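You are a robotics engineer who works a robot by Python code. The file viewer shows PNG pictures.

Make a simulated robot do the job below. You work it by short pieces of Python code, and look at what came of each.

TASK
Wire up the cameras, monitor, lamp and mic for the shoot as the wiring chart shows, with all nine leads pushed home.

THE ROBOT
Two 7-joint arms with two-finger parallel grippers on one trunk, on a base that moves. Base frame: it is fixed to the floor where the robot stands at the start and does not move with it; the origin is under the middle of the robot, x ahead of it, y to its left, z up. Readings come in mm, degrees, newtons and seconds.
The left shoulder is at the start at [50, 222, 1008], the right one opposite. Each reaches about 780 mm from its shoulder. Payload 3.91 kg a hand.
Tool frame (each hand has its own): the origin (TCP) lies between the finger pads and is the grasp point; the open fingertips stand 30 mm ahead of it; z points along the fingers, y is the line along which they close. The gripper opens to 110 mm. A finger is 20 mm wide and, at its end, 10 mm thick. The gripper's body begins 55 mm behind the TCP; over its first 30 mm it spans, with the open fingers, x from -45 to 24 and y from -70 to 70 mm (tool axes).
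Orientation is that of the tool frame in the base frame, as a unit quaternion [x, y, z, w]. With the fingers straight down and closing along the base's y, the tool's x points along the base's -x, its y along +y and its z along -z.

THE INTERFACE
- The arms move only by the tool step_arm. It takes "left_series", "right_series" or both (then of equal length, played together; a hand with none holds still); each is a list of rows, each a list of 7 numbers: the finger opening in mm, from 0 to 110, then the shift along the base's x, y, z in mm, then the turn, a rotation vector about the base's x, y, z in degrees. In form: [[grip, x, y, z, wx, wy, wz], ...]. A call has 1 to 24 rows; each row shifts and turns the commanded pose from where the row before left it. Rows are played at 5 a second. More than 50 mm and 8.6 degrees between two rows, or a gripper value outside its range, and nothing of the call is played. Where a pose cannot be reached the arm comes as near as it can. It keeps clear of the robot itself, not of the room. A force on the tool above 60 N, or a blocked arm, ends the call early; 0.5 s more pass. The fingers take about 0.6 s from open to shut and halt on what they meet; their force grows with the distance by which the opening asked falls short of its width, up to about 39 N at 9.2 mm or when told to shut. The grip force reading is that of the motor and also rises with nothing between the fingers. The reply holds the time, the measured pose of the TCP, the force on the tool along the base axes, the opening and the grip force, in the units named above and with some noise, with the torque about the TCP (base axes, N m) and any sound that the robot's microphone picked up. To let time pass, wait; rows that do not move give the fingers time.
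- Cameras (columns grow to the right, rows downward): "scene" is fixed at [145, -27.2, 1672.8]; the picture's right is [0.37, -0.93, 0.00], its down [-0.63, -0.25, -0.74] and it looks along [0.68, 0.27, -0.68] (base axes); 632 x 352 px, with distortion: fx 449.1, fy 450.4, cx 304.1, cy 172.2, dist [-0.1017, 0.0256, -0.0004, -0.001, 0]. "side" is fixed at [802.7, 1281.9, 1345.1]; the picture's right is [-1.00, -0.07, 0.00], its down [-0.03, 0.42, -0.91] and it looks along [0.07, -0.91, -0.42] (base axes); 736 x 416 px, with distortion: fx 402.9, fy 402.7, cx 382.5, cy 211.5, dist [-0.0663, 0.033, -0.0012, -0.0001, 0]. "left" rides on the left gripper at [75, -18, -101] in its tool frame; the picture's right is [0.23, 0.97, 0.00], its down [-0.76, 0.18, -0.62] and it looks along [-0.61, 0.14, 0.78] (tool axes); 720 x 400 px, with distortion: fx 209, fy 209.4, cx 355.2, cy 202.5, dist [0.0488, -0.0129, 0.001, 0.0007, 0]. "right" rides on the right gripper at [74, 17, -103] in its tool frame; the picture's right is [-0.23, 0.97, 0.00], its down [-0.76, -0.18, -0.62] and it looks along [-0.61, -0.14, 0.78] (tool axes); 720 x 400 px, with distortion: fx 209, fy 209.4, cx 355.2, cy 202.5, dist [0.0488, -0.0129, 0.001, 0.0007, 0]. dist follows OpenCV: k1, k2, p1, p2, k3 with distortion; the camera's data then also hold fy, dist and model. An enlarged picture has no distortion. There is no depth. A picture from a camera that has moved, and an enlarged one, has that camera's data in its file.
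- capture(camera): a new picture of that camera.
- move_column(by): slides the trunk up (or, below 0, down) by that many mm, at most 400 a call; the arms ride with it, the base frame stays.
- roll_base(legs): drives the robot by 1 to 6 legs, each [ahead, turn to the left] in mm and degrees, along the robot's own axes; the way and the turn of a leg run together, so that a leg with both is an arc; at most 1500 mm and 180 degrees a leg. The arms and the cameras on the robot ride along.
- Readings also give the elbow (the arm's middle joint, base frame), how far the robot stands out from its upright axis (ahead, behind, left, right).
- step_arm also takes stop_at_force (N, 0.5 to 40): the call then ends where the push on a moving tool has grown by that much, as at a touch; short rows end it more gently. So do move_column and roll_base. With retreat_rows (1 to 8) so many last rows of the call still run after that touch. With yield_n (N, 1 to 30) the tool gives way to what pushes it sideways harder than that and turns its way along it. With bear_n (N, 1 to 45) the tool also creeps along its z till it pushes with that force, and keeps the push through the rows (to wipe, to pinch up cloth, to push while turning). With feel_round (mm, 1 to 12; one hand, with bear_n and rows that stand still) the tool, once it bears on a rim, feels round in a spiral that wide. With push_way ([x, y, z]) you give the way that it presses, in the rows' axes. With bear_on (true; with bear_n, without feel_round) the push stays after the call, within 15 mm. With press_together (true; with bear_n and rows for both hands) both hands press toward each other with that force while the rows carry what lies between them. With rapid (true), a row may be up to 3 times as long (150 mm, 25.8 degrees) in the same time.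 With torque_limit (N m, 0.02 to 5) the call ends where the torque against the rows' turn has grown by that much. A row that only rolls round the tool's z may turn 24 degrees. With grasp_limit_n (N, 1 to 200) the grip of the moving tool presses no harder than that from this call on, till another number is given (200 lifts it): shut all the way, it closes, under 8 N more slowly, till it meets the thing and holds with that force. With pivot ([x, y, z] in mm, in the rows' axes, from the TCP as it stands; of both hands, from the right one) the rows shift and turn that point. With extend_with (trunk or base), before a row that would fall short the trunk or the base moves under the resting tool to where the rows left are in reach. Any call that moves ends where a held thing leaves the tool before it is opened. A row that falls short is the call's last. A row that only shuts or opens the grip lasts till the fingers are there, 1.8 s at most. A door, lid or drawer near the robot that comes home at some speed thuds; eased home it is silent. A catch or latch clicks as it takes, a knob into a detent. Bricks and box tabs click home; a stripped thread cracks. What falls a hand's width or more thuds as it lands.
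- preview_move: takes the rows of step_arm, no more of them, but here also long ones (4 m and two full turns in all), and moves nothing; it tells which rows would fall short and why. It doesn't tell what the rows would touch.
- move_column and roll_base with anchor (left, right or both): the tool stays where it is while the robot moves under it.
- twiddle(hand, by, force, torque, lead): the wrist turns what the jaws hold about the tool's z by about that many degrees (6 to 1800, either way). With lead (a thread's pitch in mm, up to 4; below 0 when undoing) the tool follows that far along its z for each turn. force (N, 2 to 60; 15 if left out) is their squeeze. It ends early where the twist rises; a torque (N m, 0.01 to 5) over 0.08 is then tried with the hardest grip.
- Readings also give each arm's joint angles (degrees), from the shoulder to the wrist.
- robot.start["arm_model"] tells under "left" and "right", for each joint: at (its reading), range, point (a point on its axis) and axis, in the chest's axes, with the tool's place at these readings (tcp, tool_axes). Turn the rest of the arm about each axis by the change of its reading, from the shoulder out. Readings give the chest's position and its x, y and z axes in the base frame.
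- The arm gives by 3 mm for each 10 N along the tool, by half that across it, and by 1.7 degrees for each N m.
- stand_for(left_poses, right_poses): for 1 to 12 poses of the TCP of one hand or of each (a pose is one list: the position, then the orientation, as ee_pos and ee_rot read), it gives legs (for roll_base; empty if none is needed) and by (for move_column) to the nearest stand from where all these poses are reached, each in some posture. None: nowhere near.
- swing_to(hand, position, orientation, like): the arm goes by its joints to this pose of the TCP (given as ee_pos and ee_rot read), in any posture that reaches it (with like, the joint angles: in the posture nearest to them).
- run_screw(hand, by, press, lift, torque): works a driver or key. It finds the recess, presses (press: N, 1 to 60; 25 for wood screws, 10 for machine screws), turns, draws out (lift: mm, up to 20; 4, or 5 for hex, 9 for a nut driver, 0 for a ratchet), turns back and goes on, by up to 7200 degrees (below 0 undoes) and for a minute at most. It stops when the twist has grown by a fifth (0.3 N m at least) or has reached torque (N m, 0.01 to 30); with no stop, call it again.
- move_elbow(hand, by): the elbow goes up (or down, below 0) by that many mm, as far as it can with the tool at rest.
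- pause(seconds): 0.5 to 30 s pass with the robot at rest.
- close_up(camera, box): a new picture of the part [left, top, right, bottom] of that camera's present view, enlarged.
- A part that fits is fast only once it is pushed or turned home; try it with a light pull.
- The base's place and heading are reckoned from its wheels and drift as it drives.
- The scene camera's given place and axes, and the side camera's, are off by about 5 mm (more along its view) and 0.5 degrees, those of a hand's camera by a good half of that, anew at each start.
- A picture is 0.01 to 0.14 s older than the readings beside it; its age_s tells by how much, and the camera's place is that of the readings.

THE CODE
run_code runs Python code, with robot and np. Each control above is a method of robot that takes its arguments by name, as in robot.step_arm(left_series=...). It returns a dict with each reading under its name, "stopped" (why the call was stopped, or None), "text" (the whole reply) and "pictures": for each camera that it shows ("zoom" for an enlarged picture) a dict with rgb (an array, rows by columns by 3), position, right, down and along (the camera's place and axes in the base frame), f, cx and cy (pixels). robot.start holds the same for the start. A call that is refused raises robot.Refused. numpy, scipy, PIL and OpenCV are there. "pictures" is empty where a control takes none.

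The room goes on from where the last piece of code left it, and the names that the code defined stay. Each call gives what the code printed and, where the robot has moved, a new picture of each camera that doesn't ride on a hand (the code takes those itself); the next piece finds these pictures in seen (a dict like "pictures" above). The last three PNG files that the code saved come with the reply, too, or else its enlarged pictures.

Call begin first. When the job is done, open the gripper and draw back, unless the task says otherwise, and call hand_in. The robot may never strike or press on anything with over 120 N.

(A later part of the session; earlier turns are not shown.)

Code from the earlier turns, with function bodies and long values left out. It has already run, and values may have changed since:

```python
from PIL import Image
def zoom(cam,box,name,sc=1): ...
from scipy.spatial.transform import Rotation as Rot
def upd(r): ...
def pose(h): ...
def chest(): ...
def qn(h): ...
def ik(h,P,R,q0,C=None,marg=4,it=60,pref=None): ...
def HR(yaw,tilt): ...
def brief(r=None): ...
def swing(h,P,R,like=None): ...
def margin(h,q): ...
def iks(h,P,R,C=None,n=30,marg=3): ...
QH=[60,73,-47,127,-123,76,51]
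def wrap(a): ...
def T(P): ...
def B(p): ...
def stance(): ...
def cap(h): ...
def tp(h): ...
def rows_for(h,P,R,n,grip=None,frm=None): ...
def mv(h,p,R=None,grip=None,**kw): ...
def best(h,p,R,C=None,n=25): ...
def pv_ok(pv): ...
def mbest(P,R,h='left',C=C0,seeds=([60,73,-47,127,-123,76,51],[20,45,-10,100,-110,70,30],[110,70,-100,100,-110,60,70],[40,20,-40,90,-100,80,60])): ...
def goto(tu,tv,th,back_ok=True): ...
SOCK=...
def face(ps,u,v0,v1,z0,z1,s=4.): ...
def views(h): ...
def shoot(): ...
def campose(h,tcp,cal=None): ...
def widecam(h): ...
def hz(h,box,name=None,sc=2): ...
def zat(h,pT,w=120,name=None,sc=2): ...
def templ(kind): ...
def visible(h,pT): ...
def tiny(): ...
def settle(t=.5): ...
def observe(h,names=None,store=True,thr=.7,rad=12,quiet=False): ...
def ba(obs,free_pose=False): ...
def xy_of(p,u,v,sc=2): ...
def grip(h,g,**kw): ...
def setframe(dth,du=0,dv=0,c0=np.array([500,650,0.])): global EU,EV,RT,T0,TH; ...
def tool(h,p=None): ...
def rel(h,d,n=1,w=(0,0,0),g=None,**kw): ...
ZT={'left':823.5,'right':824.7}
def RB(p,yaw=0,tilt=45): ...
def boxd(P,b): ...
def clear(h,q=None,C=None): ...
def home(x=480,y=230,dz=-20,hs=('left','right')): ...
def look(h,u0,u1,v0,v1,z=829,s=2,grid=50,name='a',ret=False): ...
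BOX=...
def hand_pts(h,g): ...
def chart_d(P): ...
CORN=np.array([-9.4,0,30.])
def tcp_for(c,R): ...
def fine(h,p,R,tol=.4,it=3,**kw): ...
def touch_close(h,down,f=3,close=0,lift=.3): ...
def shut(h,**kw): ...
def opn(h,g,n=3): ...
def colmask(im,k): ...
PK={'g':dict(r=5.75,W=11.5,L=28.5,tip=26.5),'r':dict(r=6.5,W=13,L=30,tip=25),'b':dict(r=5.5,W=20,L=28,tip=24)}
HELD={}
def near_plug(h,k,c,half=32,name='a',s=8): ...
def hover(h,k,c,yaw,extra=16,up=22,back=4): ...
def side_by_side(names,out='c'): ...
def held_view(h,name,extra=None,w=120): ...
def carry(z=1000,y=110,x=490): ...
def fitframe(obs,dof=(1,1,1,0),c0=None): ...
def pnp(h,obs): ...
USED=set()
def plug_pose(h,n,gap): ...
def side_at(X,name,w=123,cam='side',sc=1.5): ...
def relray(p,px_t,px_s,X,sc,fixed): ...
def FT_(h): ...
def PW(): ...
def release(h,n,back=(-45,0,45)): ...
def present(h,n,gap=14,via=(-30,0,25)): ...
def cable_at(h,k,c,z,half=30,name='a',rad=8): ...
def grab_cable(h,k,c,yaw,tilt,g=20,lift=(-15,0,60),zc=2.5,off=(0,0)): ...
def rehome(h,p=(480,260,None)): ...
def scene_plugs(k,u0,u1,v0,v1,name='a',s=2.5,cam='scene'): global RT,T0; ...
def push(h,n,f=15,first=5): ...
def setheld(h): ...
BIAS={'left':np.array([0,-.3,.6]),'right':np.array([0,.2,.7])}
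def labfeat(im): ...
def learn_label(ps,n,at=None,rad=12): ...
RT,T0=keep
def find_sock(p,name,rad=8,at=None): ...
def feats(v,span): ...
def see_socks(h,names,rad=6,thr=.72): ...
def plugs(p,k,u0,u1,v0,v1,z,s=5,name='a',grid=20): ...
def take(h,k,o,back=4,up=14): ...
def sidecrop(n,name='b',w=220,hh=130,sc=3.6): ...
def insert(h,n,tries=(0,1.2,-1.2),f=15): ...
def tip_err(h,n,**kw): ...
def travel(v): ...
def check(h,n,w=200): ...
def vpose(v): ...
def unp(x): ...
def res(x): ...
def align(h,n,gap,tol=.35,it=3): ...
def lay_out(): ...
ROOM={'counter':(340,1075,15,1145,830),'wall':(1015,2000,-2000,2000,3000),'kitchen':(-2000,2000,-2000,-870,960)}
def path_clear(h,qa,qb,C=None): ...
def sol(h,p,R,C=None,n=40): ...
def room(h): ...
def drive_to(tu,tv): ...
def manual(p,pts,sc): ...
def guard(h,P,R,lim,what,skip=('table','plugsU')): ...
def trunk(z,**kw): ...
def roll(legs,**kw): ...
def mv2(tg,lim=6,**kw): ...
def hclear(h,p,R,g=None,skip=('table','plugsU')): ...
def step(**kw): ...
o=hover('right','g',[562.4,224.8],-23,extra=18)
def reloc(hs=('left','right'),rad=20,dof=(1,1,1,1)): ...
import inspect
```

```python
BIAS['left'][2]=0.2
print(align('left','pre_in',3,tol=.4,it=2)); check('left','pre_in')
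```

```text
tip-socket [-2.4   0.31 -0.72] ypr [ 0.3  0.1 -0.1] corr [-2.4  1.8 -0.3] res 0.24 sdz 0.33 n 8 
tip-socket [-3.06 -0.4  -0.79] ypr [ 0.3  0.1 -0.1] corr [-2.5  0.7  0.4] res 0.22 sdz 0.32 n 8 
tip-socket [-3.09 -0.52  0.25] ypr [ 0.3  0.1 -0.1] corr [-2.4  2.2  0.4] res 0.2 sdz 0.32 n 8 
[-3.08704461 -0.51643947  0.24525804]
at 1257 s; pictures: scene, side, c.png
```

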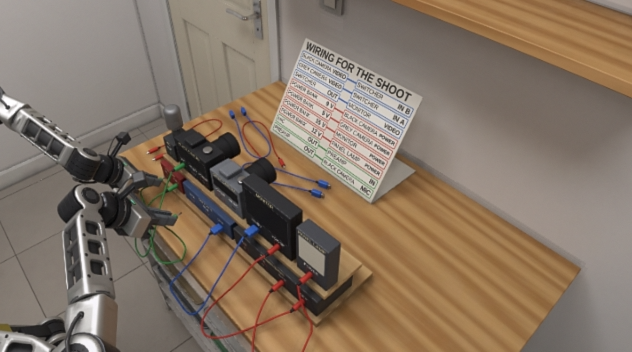

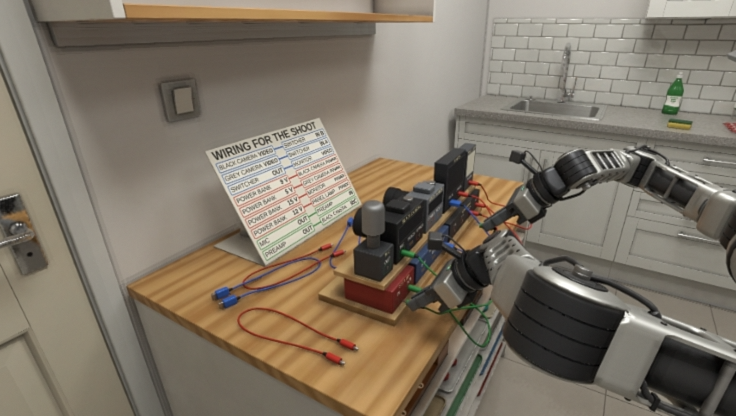

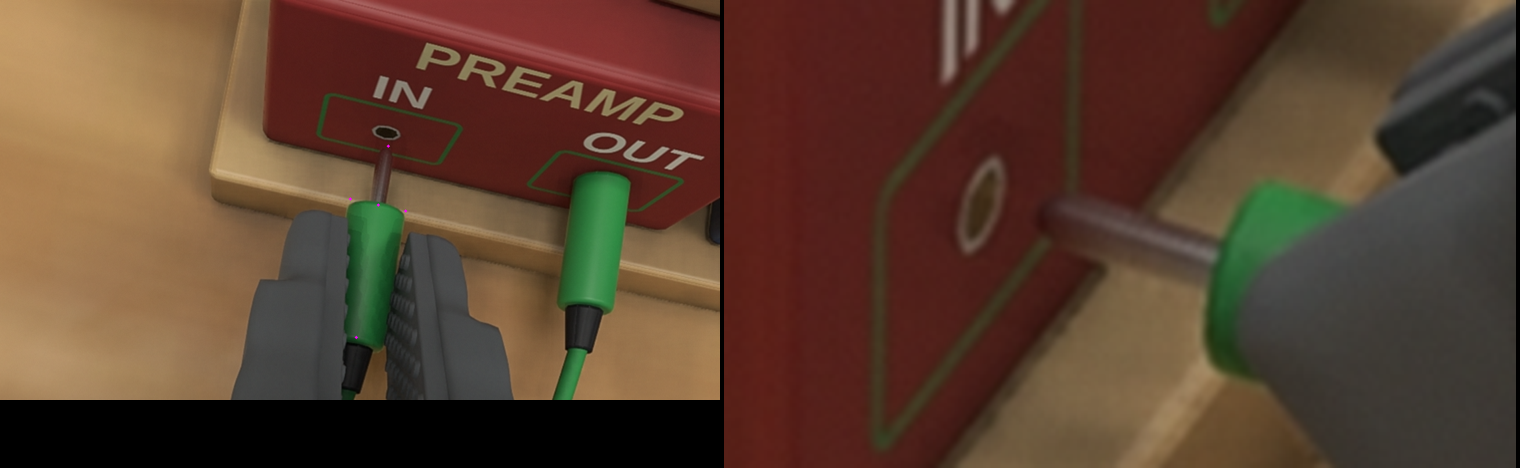

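```python
BIAS['left'][2]=-0.1
ok=insert('left','pre_in'); check('left','pre_in')
```

```text
tip-socket [-3.04 -0.47  0.43] ypr [ 0.3  0.  -0.1] corr [-2.5  2.2  0.4] res 0.25 sdz 0.31 n 8 
tip-socket [-3.    1.18  0.57] ypr [ 0.3  0.1 -0.1] corr [-3.3  1.7 -0.2] res 0.24 sdz 0.31 n 7 
tip-socket [-3.2  -0.42 -0.34] ypr [ 0.4 -0.1  0. ] corr [-1.8  2.3  0.5] res 0.22 sdz 0.4 n 7 
tip-socket [-3.12 -0.28 -0.33] ypr [ 0.4 -0.1  0. ] corr [-1.8  2.4  0.5] res 0.19 sdz 0.4 n 7 
tip-socket [8.76 0.1  0.32] ypr [0.  0.2 0. ] corr [-2.3  2.5  0.9] res 0.27 sdz 0.28 n 8 
F [0.2 0.5 1. ]
  > heard: snap
tip-socket [14.75 -0.04 -0.05] ypr [-0.1 -0.5  0.1] corr [-3.   2.8 -0.5] res 0.34 sdz 0.43 n 5 
F [-12.5   2.5   3.4]
RESULT pre_in snap dz 0
at 1266 s; pictures: scene, side, c.png
```

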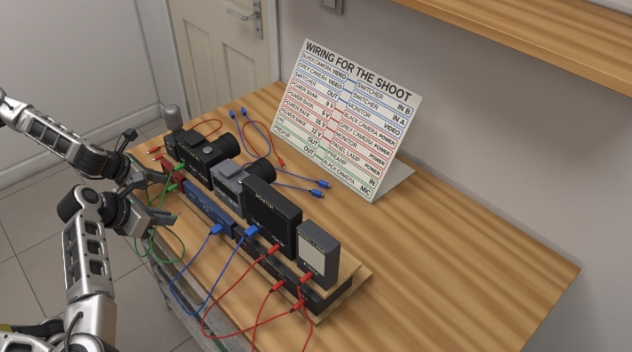

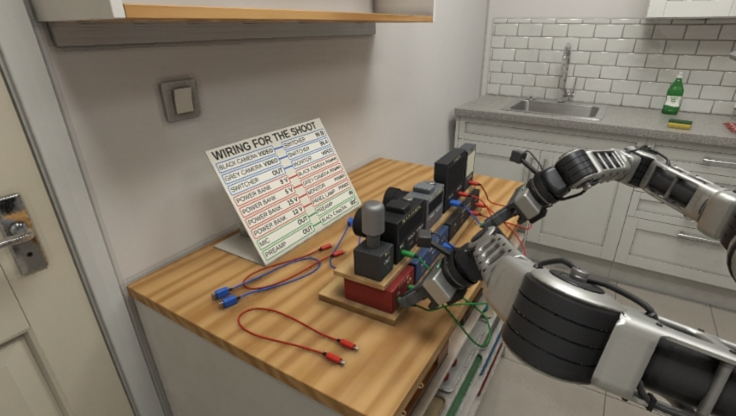

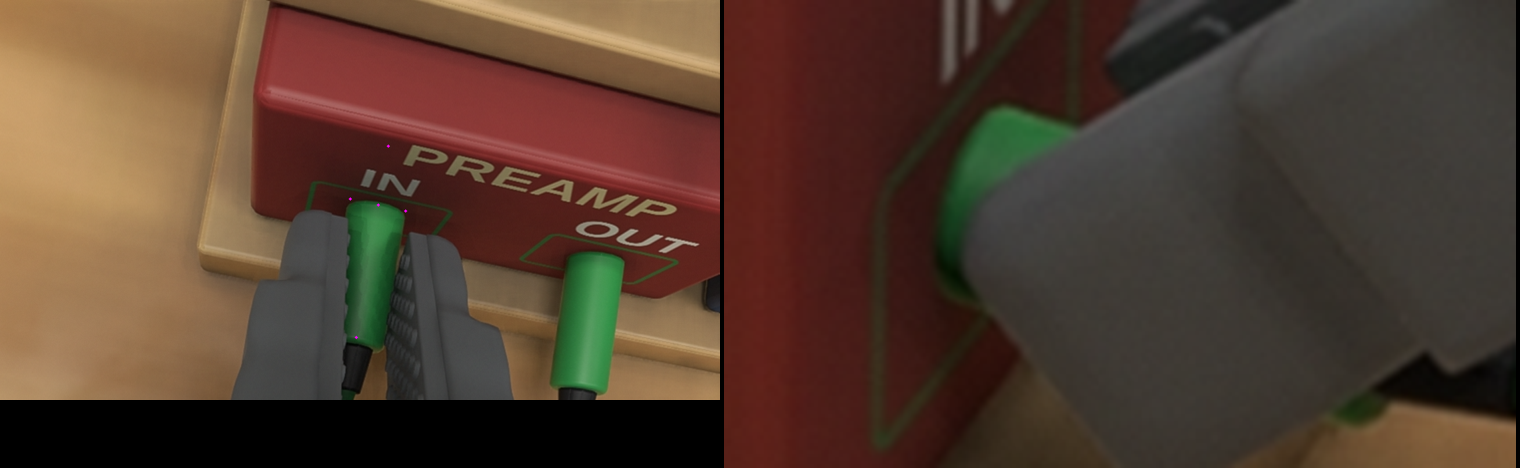

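```python
release('left','pre_in')
mv('left',[380,1050,960],HR(0,45),sp=20)
mv('left',[320,1230,900],HR(0,45),sp=25)
mv('right',[365,760,985],HR(0,45),sp=15)
mv('right',[385,910,985],HR(0,45),sp=15); settle()
hz('right'); print(brief.__doc__)
```

```text
F before opening [-3.   1.4  3.5]
Traceback (most recent call last):
  File "code131", line 6, in <module>
    hz('right'); print(brief.__doc__)
    ~~^^^^^^^^^
TypeError: hz() missing 1 required positional argument: 'box'
at 1281 s; pictures: scene, side
```

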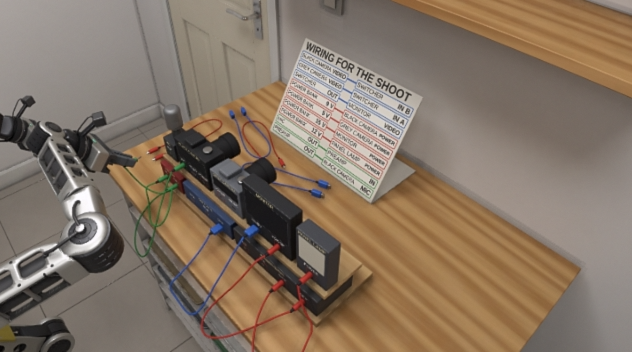

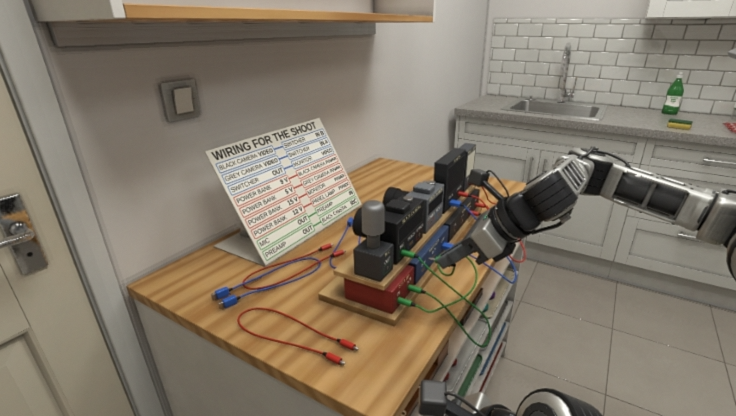

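```python
BIAS['right'][2]=0.6
present('right','mic_out',gap=18)
print(align('right','mic_out',3,tol=.5,it=2)); check('right','mic_out')
```

```text
tip-socket [-17.76   1.01   1.86] ypr [ 0.9 -0.1  0.2] corr [-1.7 -2.8 -2.9] res 0.21 sdz 0.35 n 7 
tip-socket [-4.72  0.03  0.21] ypr [-0.1  0.1 -0.1] corr [-0.6 -2.5 -0.4] res 0.23 sdz 0.32 n 6 
tip-socket [-2.93  0.38  0.33] ypr [-0.2  0.  -0.1] corr [-1.  -1.7 -1. ] res 0.25 sdz 0.34 n 6 
tip-socket [-2.92  0.38  0.33] ypr [-0.2  0.  -0.2] corr [-1.  -1.6 -1. ] res 0.28 sdz 0.34 n 6 
[-2.91671796  0.38224872  0.32606823]
at 1289 s; pictures: scene, side, c.png
```

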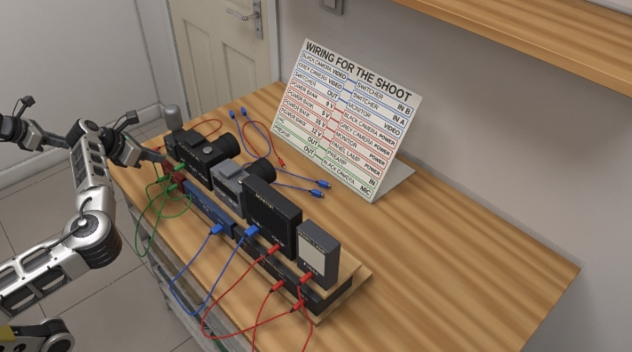

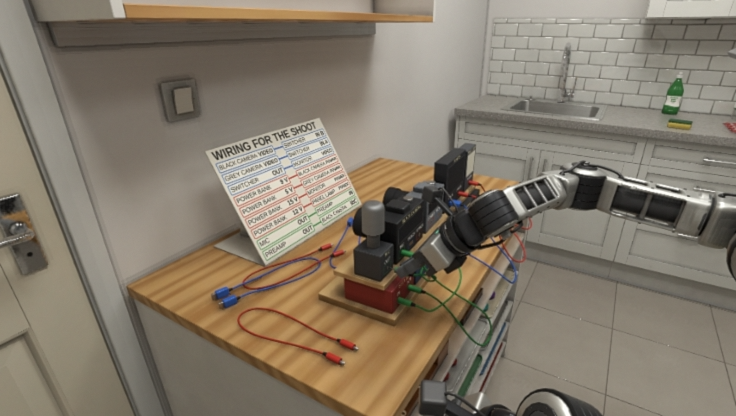

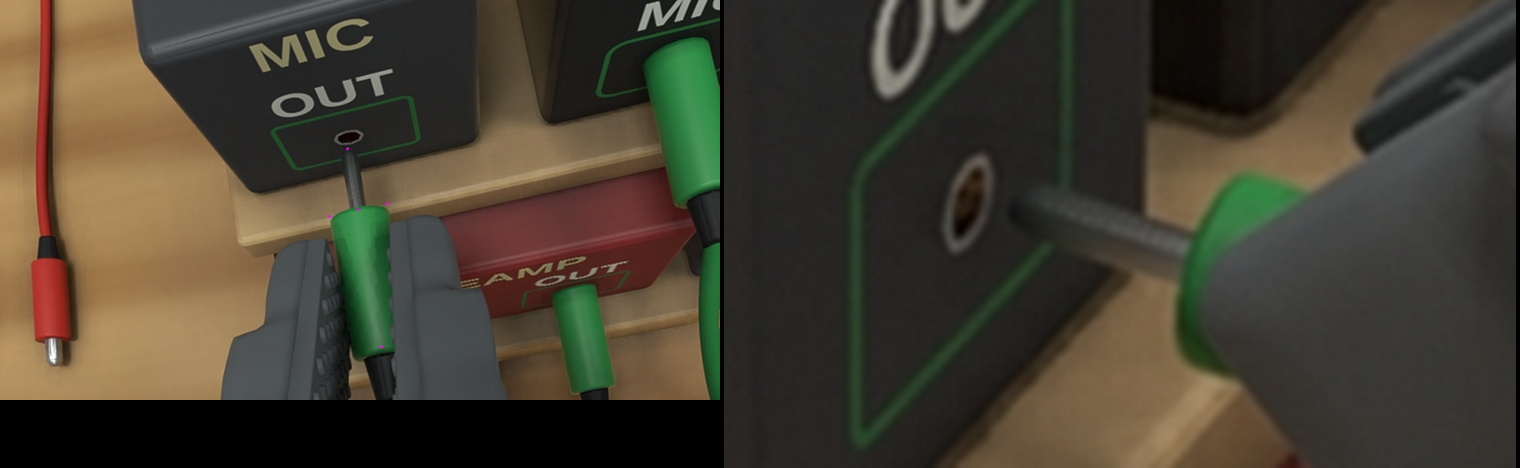

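```python
BIAS['right'][2]=0.25
ok=insert('right','mic_out'); check('right','mic_out')
```

```text
tip-socket [-2.89  0.33  0.66] ypr [-0.2  0.  -0.1] corr [-0.9 -1.7 -1.2] res 0.27 sdz 0.34 n 6 
tip-socket [-2.88 -1.16 -0.41] ypr [-0.2  0.  -0.1] corr [-0.5 -1.4 -0.7] res 0.26 sdz 0.42 n 5 
tip-socket [-3.01  0.49  0.61] ypr [-0.2  0.1 -0.1] corr [-1.5 -2.2 -0.5] res 0.24 sdz 0.35 n 6 
tip-socket [-3.04  0.5   0.62] ypr [-0.2  0.1 -0.1] corr [-1.6 -2.2 -0.5] res 0.19 sdz 0.36 n 6 
tip-socket [ 8.85 -0.22 -1.07] ypr [-0.2 -0.1 -0.4] corr [-1.6 -2.8 -1. ] res 0.15 sdz 0.45 n 4 
F [ 0.6 -0.8  0.4]
  > heard: snap
tip-socket [14.34 -0.19 -0.95] ypr [-0.2 -0.8 -0.6] corr [-1.2 -2.2 -2.2] res 0.11 sdz 0.47 n 3 
F [-15.   -3.6   2.7]
RESULT mic_out snap dz 0
at 1298 s; pictures: scene, side, c.png
```

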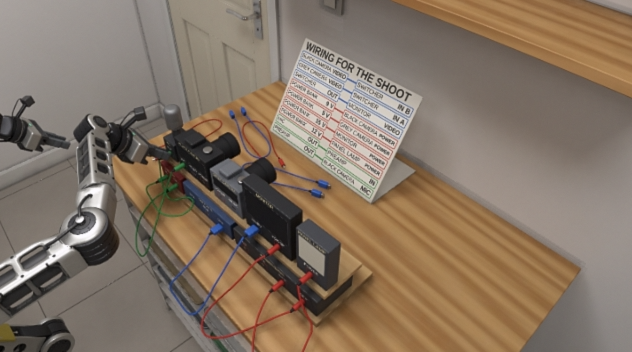

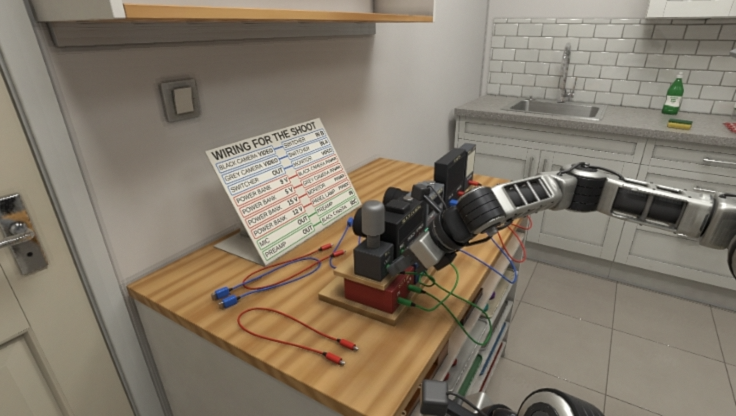

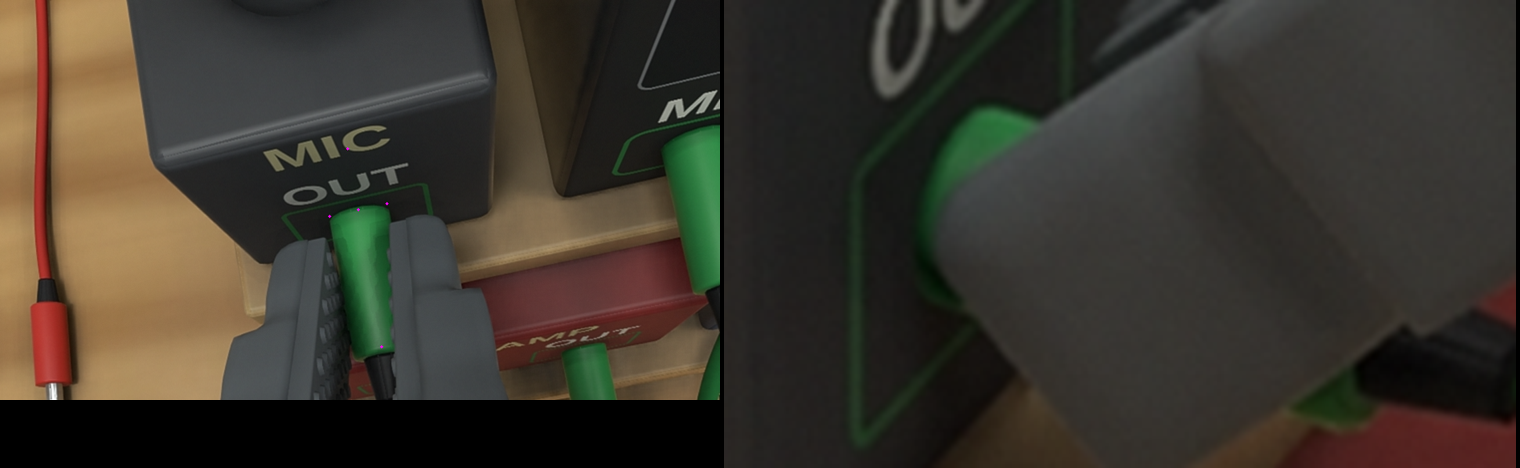

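```python
release('right','mic_out')
mv('right',[350,800,1030],HR(0,45),sp=20)
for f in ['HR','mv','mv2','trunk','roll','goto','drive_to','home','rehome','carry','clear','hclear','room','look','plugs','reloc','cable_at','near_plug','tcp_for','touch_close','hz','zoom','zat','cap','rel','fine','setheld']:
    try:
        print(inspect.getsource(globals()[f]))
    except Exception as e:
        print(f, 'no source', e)
print(PK, ZT)
```

```text
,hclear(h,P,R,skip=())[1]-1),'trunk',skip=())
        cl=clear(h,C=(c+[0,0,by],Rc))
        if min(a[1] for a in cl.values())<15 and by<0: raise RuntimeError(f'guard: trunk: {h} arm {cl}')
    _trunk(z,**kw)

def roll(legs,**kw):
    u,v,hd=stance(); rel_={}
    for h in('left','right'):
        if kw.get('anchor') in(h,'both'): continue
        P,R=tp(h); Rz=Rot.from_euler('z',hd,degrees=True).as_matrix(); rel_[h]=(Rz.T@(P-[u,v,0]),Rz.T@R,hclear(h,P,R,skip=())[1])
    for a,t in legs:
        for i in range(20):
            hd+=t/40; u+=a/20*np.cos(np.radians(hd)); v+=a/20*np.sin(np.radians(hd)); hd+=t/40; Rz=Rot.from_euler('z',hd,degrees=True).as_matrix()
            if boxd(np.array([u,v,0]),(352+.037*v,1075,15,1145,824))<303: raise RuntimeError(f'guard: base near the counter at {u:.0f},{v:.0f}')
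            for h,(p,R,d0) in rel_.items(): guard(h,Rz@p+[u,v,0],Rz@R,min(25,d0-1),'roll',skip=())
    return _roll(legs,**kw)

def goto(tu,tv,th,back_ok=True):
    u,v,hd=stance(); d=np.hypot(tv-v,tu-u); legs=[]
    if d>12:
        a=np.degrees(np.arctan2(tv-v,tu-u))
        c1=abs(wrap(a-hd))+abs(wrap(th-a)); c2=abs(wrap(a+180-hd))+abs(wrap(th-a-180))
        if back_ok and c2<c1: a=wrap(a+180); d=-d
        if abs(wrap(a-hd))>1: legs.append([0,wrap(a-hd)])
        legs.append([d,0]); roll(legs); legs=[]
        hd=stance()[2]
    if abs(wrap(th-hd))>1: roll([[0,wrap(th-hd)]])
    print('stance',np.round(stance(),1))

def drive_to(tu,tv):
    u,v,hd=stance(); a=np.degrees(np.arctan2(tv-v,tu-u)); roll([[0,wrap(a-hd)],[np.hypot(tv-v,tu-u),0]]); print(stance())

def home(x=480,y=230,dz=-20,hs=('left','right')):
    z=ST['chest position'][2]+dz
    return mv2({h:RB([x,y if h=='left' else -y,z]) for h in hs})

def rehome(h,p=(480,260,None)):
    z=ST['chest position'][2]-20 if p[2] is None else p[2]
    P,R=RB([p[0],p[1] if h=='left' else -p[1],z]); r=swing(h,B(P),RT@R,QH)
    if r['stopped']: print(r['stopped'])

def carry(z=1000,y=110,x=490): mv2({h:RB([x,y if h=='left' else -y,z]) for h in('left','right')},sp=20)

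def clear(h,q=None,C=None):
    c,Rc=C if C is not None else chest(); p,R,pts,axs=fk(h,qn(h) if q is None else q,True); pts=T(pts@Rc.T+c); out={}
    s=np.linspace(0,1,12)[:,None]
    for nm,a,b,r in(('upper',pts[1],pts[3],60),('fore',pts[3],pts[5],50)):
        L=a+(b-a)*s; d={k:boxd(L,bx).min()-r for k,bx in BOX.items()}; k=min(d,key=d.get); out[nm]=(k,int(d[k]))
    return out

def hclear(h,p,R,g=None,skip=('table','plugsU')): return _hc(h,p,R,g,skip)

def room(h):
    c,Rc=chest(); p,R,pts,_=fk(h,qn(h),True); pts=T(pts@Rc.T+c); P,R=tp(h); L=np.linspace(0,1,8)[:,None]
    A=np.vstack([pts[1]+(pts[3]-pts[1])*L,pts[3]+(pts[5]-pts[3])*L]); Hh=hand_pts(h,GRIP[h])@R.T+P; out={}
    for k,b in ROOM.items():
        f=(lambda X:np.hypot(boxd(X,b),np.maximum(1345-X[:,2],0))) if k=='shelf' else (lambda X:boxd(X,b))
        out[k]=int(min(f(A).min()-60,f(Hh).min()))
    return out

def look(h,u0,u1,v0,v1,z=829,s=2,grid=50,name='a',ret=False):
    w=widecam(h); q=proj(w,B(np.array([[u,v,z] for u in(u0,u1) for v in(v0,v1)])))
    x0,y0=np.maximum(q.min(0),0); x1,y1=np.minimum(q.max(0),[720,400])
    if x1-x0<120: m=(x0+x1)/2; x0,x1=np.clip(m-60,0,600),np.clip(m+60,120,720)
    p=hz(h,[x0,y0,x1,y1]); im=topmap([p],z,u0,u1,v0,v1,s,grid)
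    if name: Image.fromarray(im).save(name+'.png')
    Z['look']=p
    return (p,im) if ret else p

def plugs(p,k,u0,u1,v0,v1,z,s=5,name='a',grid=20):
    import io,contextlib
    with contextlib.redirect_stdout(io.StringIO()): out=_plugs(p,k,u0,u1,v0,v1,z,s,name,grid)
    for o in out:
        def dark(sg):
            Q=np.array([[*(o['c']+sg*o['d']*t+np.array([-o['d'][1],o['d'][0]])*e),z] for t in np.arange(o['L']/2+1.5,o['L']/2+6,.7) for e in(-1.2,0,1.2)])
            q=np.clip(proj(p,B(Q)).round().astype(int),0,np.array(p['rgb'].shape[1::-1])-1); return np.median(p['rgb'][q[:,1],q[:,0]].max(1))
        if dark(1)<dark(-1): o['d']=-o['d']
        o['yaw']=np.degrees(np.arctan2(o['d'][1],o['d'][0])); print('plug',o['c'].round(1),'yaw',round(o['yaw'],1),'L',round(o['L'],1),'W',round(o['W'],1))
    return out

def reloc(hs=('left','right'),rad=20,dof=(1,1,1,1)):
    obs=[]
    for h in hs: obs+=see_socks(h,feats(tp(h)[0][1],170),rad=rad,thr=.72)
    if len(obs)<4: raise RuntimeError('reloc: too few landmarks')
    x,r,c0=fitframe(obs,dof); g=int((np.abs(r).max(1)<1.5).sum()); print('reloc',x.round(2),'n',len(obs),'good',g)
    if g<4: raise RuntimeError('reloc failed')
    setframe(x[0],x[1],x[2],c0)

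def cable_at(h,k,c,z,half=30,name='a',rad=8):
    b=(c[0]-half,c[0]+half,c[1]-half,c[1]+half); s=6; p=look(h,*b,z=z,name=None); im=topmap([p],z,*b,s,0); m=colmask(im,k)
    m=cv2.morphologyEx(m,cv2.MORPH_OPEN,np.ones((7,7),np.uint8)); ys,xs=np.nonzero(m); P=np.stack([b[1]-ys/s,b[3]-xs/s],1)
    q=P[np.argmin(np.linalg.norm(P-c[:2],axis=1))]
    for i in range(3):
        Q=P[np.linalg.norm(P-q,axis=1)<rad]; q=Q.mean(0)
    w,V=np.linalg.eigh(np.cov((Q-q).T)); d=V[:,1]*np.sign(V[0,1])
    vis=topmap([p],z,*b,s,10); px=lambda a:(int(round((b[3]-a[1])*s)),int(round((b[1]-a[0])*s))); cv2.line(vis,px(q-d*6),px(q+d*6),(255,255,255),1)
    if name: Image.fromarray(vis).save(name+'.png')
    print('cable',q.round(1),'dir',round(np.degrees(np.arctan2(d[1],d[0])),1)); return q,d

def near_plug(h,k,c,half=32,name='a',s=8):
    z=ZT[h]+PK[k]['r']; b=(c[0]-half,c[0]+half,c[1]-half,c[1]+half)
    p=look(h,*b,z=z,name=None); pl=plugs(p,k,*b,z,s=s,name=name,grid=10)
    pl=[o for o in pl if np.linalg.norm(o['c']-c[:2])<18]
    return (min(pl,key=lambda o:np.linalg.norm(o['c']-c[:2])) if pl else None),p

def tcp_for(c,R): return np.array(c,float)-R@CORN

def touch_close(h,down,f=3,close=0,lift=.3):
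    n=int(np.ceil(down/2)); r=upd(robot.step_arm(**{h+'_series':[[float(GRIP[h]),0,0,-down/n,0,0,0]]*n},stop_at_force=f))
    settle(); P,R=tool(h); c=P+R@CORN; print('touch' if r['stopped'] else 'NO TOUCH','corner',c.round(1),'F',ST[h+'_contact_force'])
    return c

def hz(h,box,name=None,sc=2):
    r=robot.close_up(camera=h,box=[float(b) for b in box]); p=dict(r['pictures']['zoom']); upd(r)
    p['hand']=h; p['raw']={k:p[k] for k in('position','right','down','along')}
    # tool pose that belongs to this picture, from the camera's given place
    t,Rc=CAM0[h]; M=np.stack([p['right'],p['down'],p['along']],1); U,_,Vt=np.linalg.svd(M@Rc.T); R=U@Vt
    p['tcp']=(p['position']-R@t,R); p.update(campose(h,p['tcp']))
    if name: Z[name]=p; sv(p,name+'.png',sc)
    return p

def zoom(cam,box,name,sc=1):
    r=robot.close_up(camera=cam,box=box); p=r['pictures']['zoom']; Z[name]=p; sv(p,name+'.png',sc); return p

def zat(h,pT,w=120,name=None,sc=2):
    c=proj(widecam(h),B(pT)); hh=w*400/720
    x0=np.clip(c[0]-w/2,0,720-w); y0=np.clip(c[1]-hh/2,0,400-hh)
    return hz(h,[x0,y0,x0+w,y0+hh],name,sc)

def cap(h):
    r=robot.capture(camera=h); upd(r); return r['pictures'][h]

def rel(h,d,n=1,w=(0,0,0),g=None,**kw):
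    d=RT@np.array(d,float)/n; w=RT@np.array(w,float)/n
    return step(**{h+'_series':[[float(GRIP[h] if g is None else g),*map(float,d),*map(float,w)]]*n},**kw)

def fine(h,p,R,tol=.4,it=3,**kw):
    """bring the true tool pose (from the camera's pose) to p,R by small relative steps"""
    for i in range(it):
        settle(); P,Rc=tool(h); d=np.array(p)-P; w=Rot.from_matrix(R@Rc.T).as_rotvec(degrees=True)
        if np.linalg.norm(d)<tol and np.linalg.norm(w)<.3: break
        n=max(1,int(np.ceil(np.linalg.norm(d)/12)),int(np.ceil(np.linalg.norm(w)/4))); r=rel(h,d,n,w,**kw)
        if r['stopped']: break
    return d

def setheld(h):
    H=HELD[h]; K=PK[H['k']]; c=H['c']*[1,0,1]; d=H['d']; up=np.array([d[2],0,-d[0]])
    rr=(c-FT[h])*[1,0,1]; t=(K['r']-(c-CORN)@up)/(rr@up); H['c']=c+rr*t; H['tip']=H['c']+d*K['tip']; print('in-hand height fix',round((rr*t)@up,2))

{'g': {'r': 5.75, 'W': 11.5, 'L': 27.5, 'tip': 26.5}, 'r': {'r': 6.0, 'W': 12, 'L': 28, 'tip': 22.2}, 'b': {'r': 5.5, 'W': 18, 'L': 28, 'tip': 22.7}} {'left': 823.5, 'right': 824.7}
at 1306 s; pictures: scene, side
```

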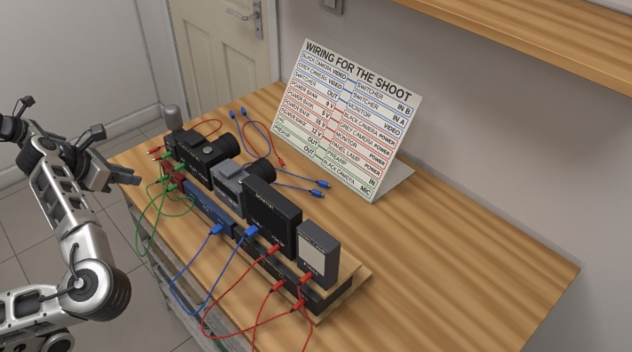

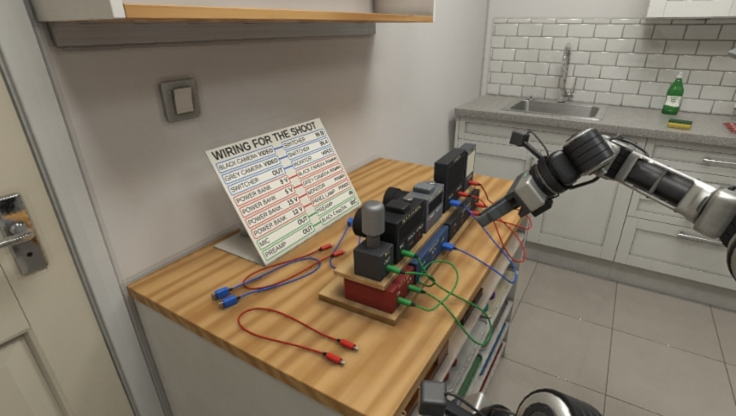

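```python
print(BOX); print(ROOM); print(CORN); print(SOCK)
zoom('side',[190,200,390,380],'a',1); zoom('scene',[140,90,350,220],'b',1)
```

```text
{'mic': (508, 570, 888, 948, 1050), 'cams': (508, 635, 615, 880, 1005), 'mon': (508, 555, 357, 612, 1050), 'shelf': (485, 620, 355, 952, 912), 'board': (473, 660, 340, 962, 838), 'table': (350, 1075, 0, 1145, 823), 'plugsU': (465, 512, 385, 930, 940)}
{'counter': (340, 1075, 15, 1145, 830), 'wall': (1015, 2000, -2000, 2000, 3000), 'kitchen': (-2000, 2000, -2000, -870, 960), 'shelf': (760, 1100, -20, 1200, 3000)}
[-9.4  0.  30. ]
{'mic_out': [512, np.float64(917.4469209956894), np.float64(926.8070520611079), 'g'], 'bc_mic': [512, np.float64(854.1021977641273), np.float64(926.8070520611079), 'g'], 'bc_vid': [512, np.float64(810.5715281851132), np.float64(926.8070520611079), 'b'], 'bc_pow': [512, np.float64(766.668995739256), np.float64(926.8070520611079), 'r'], 'gc_pow': [512, np.float64(698.6554339216929), np.float64(926.8070520611079), 'r'], 'gc_vid': [512, np.float64(649.6028944022326), np.float64(926.8070520611079), 'b'], 'mon_vid': [512, np.float64(568.6844245470776), np.float64(926.8070520611079), 'b'], 'mon_pow': [512, np.float64(499.02183259793327), np.float64(926.8070520611079), 'r'], 'lamp': [512, np.float64(402.2842738975077), np.float64(926.8070520611079), 'r'], 'pre_in': [np.float64(487.5056390918213), np.float64(918.6924392915255), np.float64(860.1431876183506), 'g'], 'pre_out': [np.float64(487.5056390918213), np.float64(871.0495203929511), np.float64(860.1431876183506), 'g'], 'inA': [np.float64(487.5056390918213), np.float64(795.8324164985197), np.float64(860.1431876183506), 'b'], 'inB': [np.float64(487.5056390918213), np.float64(736.465904982999), np.float64(860.1431876183506), 'b'], 'sw_out': [np.float64(487.5056390918213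), np.float64(677.232631391402), np.float64(860.1431876183506), 'b'], '5V': [np.float64(487.5056390918213), np.float64(589.235857151009), np.float64(860.1431876183506), 'r'], '9V': [np.float64(487.5056390918213), np.float64(525.891210533886), np.float64(860.1431876183506), 'r'], '12V': [np.float64(487.5056390918213), np.float64(462.1029046970889), np.float64(860.1431876183506), 'r'], '15V': [np.float64(487.5056390918213), np.float64(398.31225518907974), np.float64(860.1431876183506), 'r'], 'Lmic_out': [512, np.float64(917.4469209956894), np.float64(942.8070520611079), 'L'], 'Lbc_mic': [512, np.float64(854.1021977641273), np.float64(942.8070520611079), 'L'], 'Lbc_vid': [512, np.float64(810.5715281851132), np.float64(942.8070520611079), 'L'], 'Lbc_pow': [512, np.float64(766.668995739256), np.float64(942.8070520611079), 'L'], 'Lgc_pow': [512, np.float64(698.6554339216929), np.float64(942.8070520611079), 'L'], 'Lgc_vid': [512, np.float64(649.6028944022326), np.float64(942.8070520611079), 'L'], 'Lmon_vid': [512, np.float64(568.6844245470776), np.float64(942.8070520611079), 'L'], 'Lmon_pow': [512, np.float64(499.02183259793327), np.float64(942.8070520611079), 'L'], 'Llamp': [512, np.float64(402.2842738975077), np.float64(942.8070520611079), 'L'], 'Lpre_in': [np.float64(487.5056390918213), np.float64(918.6924392915255), np.float64(876.1431876183506), 'L'], 'Lpre_out': [np.float64(487.5056390918213), np.float64(871.0495203929511), np.float64(876.1431876183506), 'L'], 'LinA': [np.float64(487.5056390918213), np.float64(795.8324164985197), np.float64(876.1431876183506), 'L'], 'LinB': [np.float64(487.5056390918213), np.float64(736.465904982999), np.float64(876.1431876183506), 'L'], 'Lsw_out': [np.float64(487.5056390918213), np.float64(677.232631391402), np.float64(876.1431876183506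), 'L'], 'L5V': [np.float64(487.5056390918213), np.float64(589.235857151009), np.float64(876.1431876183506), 'L'], 'L9V': [np.float64(487.5056390918213), np.float64(525.891210533886), np.float64(876.1431876183506), 'L'], 'L12V': [np.float64(487.5056390918213), np.float64(462.1029046970889), np.float64(876.1431876183506), 'L'], 'L15V': [np.float64(487.5056390918213), np.float64(398.31225518907974), np.float64(876.1431876183506), 'L']}
at 1306 s; pictures: a.png, b.png
```

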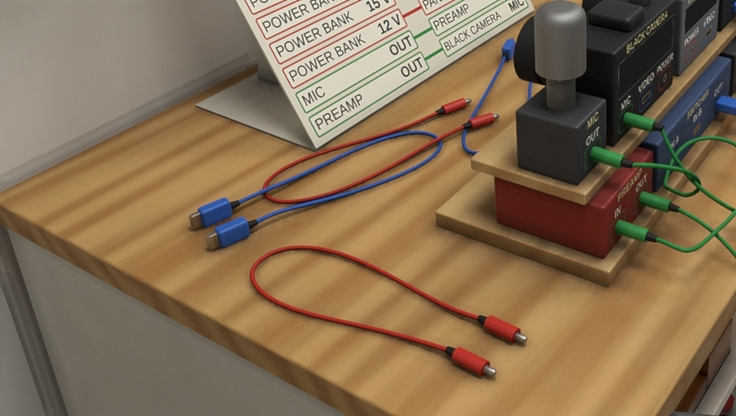

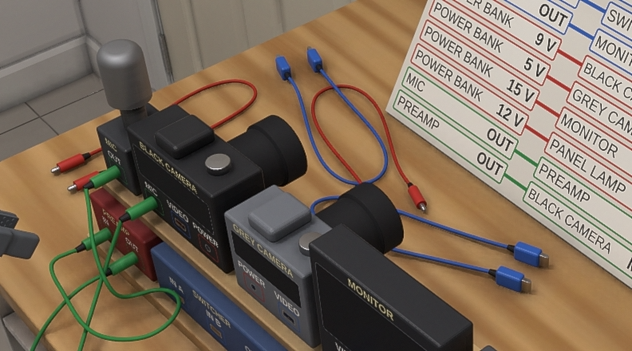

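```python
import types
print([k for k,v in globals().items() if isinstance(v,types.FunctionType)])
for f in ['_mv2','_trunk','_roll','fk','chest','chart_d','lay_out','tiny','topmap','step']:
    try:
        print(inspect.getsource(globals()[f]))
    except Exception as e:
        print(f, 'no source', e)
print(qn('left'),qn('right'),QH)
```

```text
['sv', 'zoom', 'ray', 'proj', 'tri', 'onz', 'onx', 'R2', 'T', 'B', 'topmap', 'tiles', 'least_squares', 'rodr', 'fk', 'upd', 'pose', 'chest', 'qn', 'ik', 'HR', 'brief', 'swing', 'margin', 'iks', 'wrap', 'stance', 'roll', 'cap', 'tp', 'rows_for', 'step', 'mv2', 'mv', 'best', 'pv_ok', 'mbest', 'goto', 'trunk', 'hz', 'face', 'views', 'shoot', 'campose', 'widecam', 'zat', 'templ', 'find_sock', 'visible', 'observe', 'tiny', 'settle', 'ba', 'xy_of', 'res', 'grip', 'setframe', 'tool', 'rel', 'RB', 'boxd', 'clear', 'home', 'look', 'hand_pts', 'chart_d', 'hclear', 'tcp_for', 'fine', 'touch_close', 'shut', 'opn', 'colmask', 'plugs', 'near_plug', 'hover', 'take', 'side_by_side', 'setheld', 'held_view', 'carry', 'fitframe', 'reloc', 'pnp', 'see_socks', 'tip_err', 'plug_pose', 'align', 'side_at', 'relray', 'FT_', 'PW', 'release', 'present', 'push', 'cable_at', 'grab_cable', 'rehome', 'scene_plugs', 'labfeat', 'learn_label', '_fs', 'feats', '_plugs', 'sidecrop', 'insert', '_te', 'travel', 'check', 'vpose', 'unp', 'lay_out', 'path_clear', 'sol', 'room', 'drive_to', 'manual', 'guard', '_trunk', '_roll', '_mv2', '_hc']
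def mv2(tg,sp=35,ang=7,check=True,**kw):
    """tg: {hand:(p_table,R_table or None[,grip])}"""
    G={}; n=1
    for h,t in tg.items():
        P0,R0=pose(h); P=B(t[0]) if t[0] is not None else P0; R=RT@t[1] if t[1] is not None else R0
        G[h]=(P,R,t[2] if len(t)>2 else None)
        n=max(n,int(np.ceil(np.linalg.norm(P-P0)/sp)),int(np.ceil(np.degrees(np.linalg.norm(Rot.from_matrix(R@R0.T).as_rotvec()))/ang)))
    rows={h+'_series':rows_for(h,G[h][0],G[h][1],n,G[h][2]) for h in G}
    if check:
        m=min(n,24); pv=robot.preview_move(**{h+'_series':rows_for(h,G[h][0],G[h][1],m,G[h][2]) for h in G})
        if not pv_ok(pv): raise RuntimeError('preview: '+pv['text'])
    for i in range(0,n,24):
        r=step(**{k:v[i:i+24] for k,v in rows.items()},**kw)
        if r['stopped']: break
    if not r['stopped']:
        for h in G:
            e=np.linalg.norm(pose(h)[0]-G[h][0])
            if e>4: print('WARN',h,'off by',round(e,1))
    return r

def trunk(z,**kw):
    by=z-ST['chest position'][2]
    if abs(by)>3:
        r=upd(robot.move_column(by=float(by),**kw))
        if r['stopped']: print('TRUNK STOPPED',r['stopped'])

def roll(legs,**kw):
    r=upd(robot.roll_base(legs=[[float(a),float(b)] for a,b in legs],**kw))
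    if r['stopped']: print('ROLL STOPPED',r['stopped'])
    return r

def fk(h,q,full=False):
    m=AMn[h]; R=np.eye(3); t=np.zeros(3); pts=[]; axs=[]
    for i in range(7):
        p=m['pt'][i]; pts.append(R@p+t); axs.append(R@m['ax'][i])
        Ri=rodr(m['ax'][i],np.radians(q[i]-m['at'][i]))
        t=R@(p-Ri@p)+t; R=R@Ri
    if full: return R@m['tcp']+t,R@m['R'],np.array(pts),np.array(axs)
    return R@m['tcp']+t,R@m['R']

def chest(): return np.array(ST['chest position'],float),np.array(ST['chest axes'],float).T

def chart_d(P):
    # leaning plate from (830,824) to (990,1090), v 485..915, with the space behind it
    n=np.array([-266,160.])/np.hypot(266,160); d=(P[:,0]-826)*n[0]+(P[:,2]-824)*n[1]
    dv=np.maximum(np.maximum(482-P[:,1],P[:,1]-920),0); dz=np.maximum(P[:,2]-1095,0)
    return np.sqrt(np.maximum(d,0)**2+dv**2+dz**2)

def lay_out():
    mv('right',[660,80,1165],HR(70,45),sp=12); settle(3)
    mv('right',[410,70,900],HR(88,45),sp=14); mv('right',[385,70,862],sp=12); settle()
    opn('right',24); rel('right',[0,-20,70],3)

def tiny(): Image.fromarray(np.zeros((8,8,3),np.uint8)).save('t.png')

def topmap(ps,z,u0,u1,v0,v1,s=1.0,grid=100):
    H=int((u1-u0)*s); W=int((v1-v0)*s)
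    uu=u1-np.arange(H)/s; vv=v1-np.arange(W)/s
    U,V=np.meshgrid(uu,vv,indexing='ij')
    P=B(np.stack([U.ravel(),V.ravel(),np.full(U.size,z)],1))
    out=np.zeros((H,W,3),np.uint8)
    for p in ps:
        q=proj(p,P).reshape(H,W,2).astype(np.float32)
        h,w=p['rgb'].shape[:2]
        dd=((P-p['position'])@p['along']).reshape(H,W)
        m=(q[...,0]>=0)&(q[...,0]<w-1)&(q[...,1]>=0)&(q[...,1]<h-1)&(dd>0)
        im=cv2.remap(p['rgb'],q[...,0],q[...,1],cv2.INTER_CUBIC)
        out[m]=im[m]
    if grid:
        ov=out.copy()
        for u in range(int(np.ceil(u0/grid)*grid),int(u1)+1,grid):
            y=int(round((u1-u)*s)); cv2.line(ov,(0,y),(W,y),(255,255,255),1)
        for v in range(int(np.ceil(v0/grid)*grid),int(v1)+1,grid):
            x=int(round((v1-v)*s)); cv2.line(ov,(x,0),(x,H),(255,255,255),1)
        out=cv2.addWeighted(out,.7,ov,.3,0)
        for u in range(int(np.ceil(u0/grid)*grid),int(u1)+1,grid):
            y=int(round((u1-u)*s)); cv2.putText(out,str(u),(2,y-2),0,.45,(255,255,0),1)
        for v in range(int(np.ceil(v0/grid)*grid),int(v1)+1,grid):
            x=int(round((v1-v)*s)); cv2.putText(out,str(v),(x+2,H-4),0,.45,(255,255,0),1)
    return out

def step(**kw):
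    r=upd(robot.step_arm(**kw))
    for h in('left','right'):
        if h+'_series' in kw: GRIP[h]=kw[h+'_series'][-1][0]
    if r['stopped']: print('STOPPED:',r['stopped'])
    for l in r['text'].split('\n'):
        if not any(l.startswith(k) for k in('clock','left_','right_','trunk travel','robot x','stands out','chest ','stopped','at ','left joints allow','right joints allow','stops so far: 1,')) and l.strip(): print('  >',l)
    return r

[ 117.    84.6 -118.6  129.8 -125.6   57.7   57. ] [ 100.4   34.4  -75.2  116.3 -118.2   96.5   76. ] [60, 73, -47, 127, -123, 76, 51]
at 1306 s; pictures: none, as the robot has not moved
```

```python
def Cfor(u,v,hd,z):
    c,Rc=chest(); u0,v0,h0=stance(); ct=T(c); Rz0=Rot.from_euler('z',h0,degrees=True).as_matrix(); Rz=Rot.from_euler('z',hd,degrees=True).as_matrix()
    loc=Rz0.T@(ct-[u0,v0,0]); loc[2]=z; return B(Rz@loc+[u,v,0]), RT@Rz@Rz0.T@RT.T@Rc
def tryst(h,st,z,poses,q0=None):
    C=Cfor(*st,z); q=np.array(QH if q0 is None else q0,float)
    for p,R in poses:
        q,e,er,pts=ik(h,B(p),RT@R,q,C,pref=True,it=80)
        print('  ',np.round(p),'err',round(e,1),round(er,1),'marg',round(margin(h,q).min()),q.round(),clear(h,q,C),hclear(h,np.array(p,float),R,20))
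for st,z in (((20,760,35),1200),((20,760,35),1280),((20,850,20),1250)):
    print(st,z)
    tryst('right',st,z,[([720,700,1100],HR(88,10)),([735,700,854],HR(100,10)),([735,700,854],HR(100,25))])
```

```text
(20, 760, 35) 1200
   [ 720  700 1100] err 0.0 0.0 marg 20 [ 99.  54. -88.  53. -83.  95. -53.] {'upper': ('mon', 125), 'fore': ('mon', 135)} ('wallshelf', 27)
   [735 700 854] err 0.0 0.0 marg 25 [ 69.  40. -80.  27. -84.  73. -82.] {'upper': ('mon', 16), 'fore': ('mon', -5)} ('cams', 28)
   [735 700 854] err 0.7 0.1 marg 6 [  68.   35.  -70.    8.  -74.   77. -101.] {'upper': ('mon', 11), 'fore': ('mon', -14)} ('cams', 31)
(20, 760, 35) 1280
   [ 720  700 1100] err 0.0 0.0 marg 28 [ 88.  56. -84.  56. -85.  87. -53.] {'upper': ('mon', 167), 'fore': ('mon', 176)} ('wallshelf', 27)
   [735 700 854] err 26.9 0.9 marg 27 [ 61.  40. -82.  29. -80.  63. -82.] {'upper': ('mon', 64), 'fore': ('mon', 15)} ('cams', 28)
   [735 700 854] err 37.7 0.8 marg 27 [ 55.  43. -67.  29. -73.  65. -93.] {'upper': ('mon', 56), 'fore': ('mon', 2)} ('cams', 31)
(20, 850, 20) 1250
   [ 720  700 1100] err 0.0 0.0 marg 23 [ 93.  32. -87.  27. -83.  92. -73.] {'upper': ('mon', 166), 'fore': ('mon', 170)} ('wallshelf', 27)
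   [735 700 854] err 47.6 1.2 marg 4 [ 68.  21. -85.   6. -78.  71. -99.] {'upper': ('mon', 80), 'fore': ('cams', 10)} ('cams', 28)
   [735 700 854] err 60.0 1.3 marg 4 [  67.   24.  -75.    6.  -70.   75. -108.] {'upper': ('mon', 72), 'fore': ('mon', -5)} ('cams', 31)
at 1306 s; pictures: none, as the robot has not moved
```

```python
for st,z in (((50,930,40),1220),((50,930,40),1280),((50,880,50),1250)):
    print(st,z)
    tryst('right',st,z,[([700,760,1100],HR(60,10)),([725,760,854],HR(105,5)),([720,835,854],HR(10,10)),([780,960,854],HR(70,15))])
```

```text
(50, 930, 40) 1220
   [ 700  760 1100] err 0.0 0.0 marg 20 [ 62.  87. -48.  84. -89.  95. -23.] {'upper': ('mon', 119), 'fore': ('mon', 129)} ('wallshelf', 50)
   [725 760 854] err 0.0 0.0 marg 47 [ 50.  70. -69.  58. -87.  68. -81.] {'upper': ('mon', 47), 'fore': ('cams', 21)} ('cams', 17)
   [720 835 854] err 0.0 0.0 marg 54 [  53.   68.  -73.   74. -105.   61.   38.] {'upper': ('mon', 47), 'fore': ('cams', 7)} ('cams', 15)
   [780 960 854] err 0.0 0.0 marg 27 [ 66.  40. -78.  29. -85.  62. -46.] {'upper': ('mic', 56), 'fore': ('mic', 22)} ('chart', 31)
(50, 930, 40) 1280
   [ 700  760 1100] err 0.0 0.0 marg 32 [ 44.  89. -42.  86. -87.  83. -24.] {'upper': ('mon', 177), 'fore': ('mon', 179)} ('wallshelf', 50)
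   [725 760 854] err 0.0 0.0 marg 44 [ 46.  62. -70.  46. -85.  62. -87.] {'upper': ('mon', 81), 'fore': ('cams', 29)} ('cams', 17)
   [720 835 854] err 0.0 0.0 marg 60 [  49.   62.  -75.   64. -104.   54.   36.] {'upper': ('mon', 85), 'fore': ('cams', 9)} ('cams', 15)
   [780 960 854] err 10.3 0.7 marg 12 [ 62.  31. -76.  14. -81.  56. -56.] {'upper': ('mic', 60), 'fore': ('mic', 22)} ('chart', 31)
(50, 880, 50) 1250
   [ 700  760 1100] err 0.0 0.0 marg 34 [ 21. 113. -38.  92. -64.  66. -24.] {'upper': ('mon', 239), 'fore': ('mon', 222)} ('wallshelf', 50)
   [725 760 854] err 0.0 0.0 marg 55 [ 30.  77. -57.  63. -83.  60. -76.] {'upper': ('mon', 73), 'fore': ('cams', 32)} ('cams', 17)
   [720 835 854] err 0.0 0.0 marg 59 [  38.   74.  -65.   76. -105.   55.   45.] {'upper': ('mon', 70), 'fore': ('cams', 10)} ('cams', 15)
   [780 960 854] err 0.0 0.0 marg 32 [ 59.  48. -74.  34. -85.  57. -41.] {'upper': ('cams', 79), 'fore': ('cams', 33)} ('chart', 31)
at 1306 s; pictures: none, as the robot has not moved
```

```python
mv('left',[330,1200,1010],HR(0,45),sp=30)
home(x=450); trunk(1250)
goto(45,880,50); settle()
print(tp('right')[0],tp('left')[0],room('right'),room('left'))
mv('right',[660,790,1150],HR(50,15),grip=28,sp=25); settle(); print(clear('right'),room('right'))
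look('right',640,900,560,1120,s=2,grid=50,name='a'); tiny()
```

```text
WARN left off by 4.2
stance [ 46.9 877.8  50.4]
[ 514.06014361 1081.1582316  1222.8       ] [ 157.32512914 1375.19450394 1220.7       ] {'counter': 356, 'wall': 411, 'kitchen': 1567, 'shelf': 170} {'counter': 457, 'wall': 817, 'kitchen': 1889, 'shelf': 578}
{'upper': ('mon', 148), 'fore': ('mon', 158)} {'counter': 293, 'wall': 279, 'kitchen': 1386, 'shelf': 48}
at 1322 s; pictures: scene, side, a.png, t.png
```

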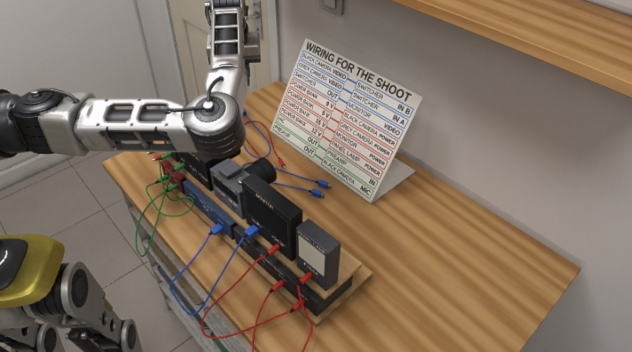

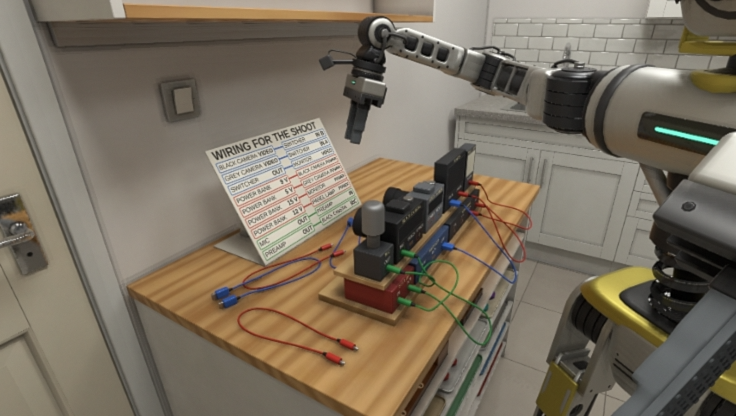

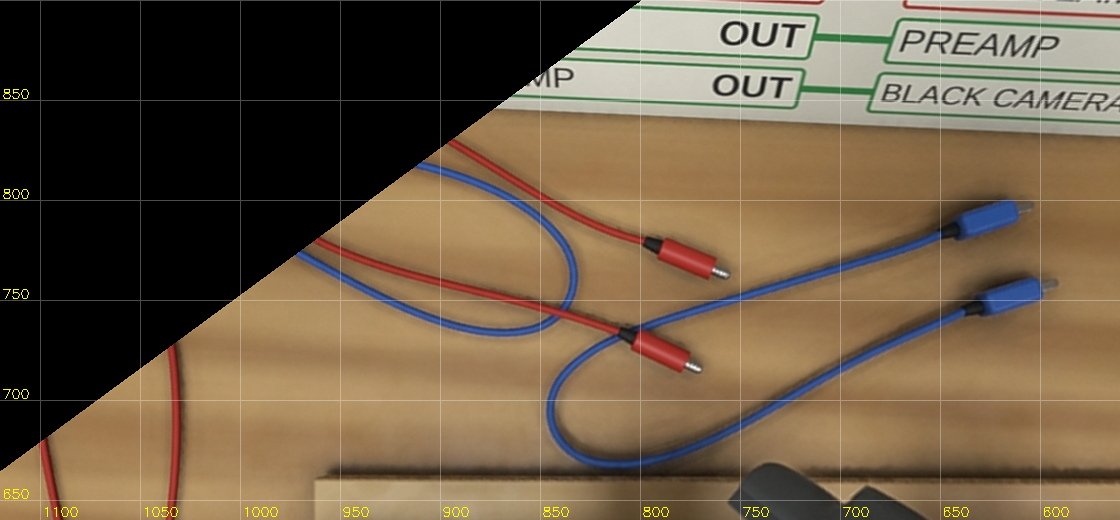

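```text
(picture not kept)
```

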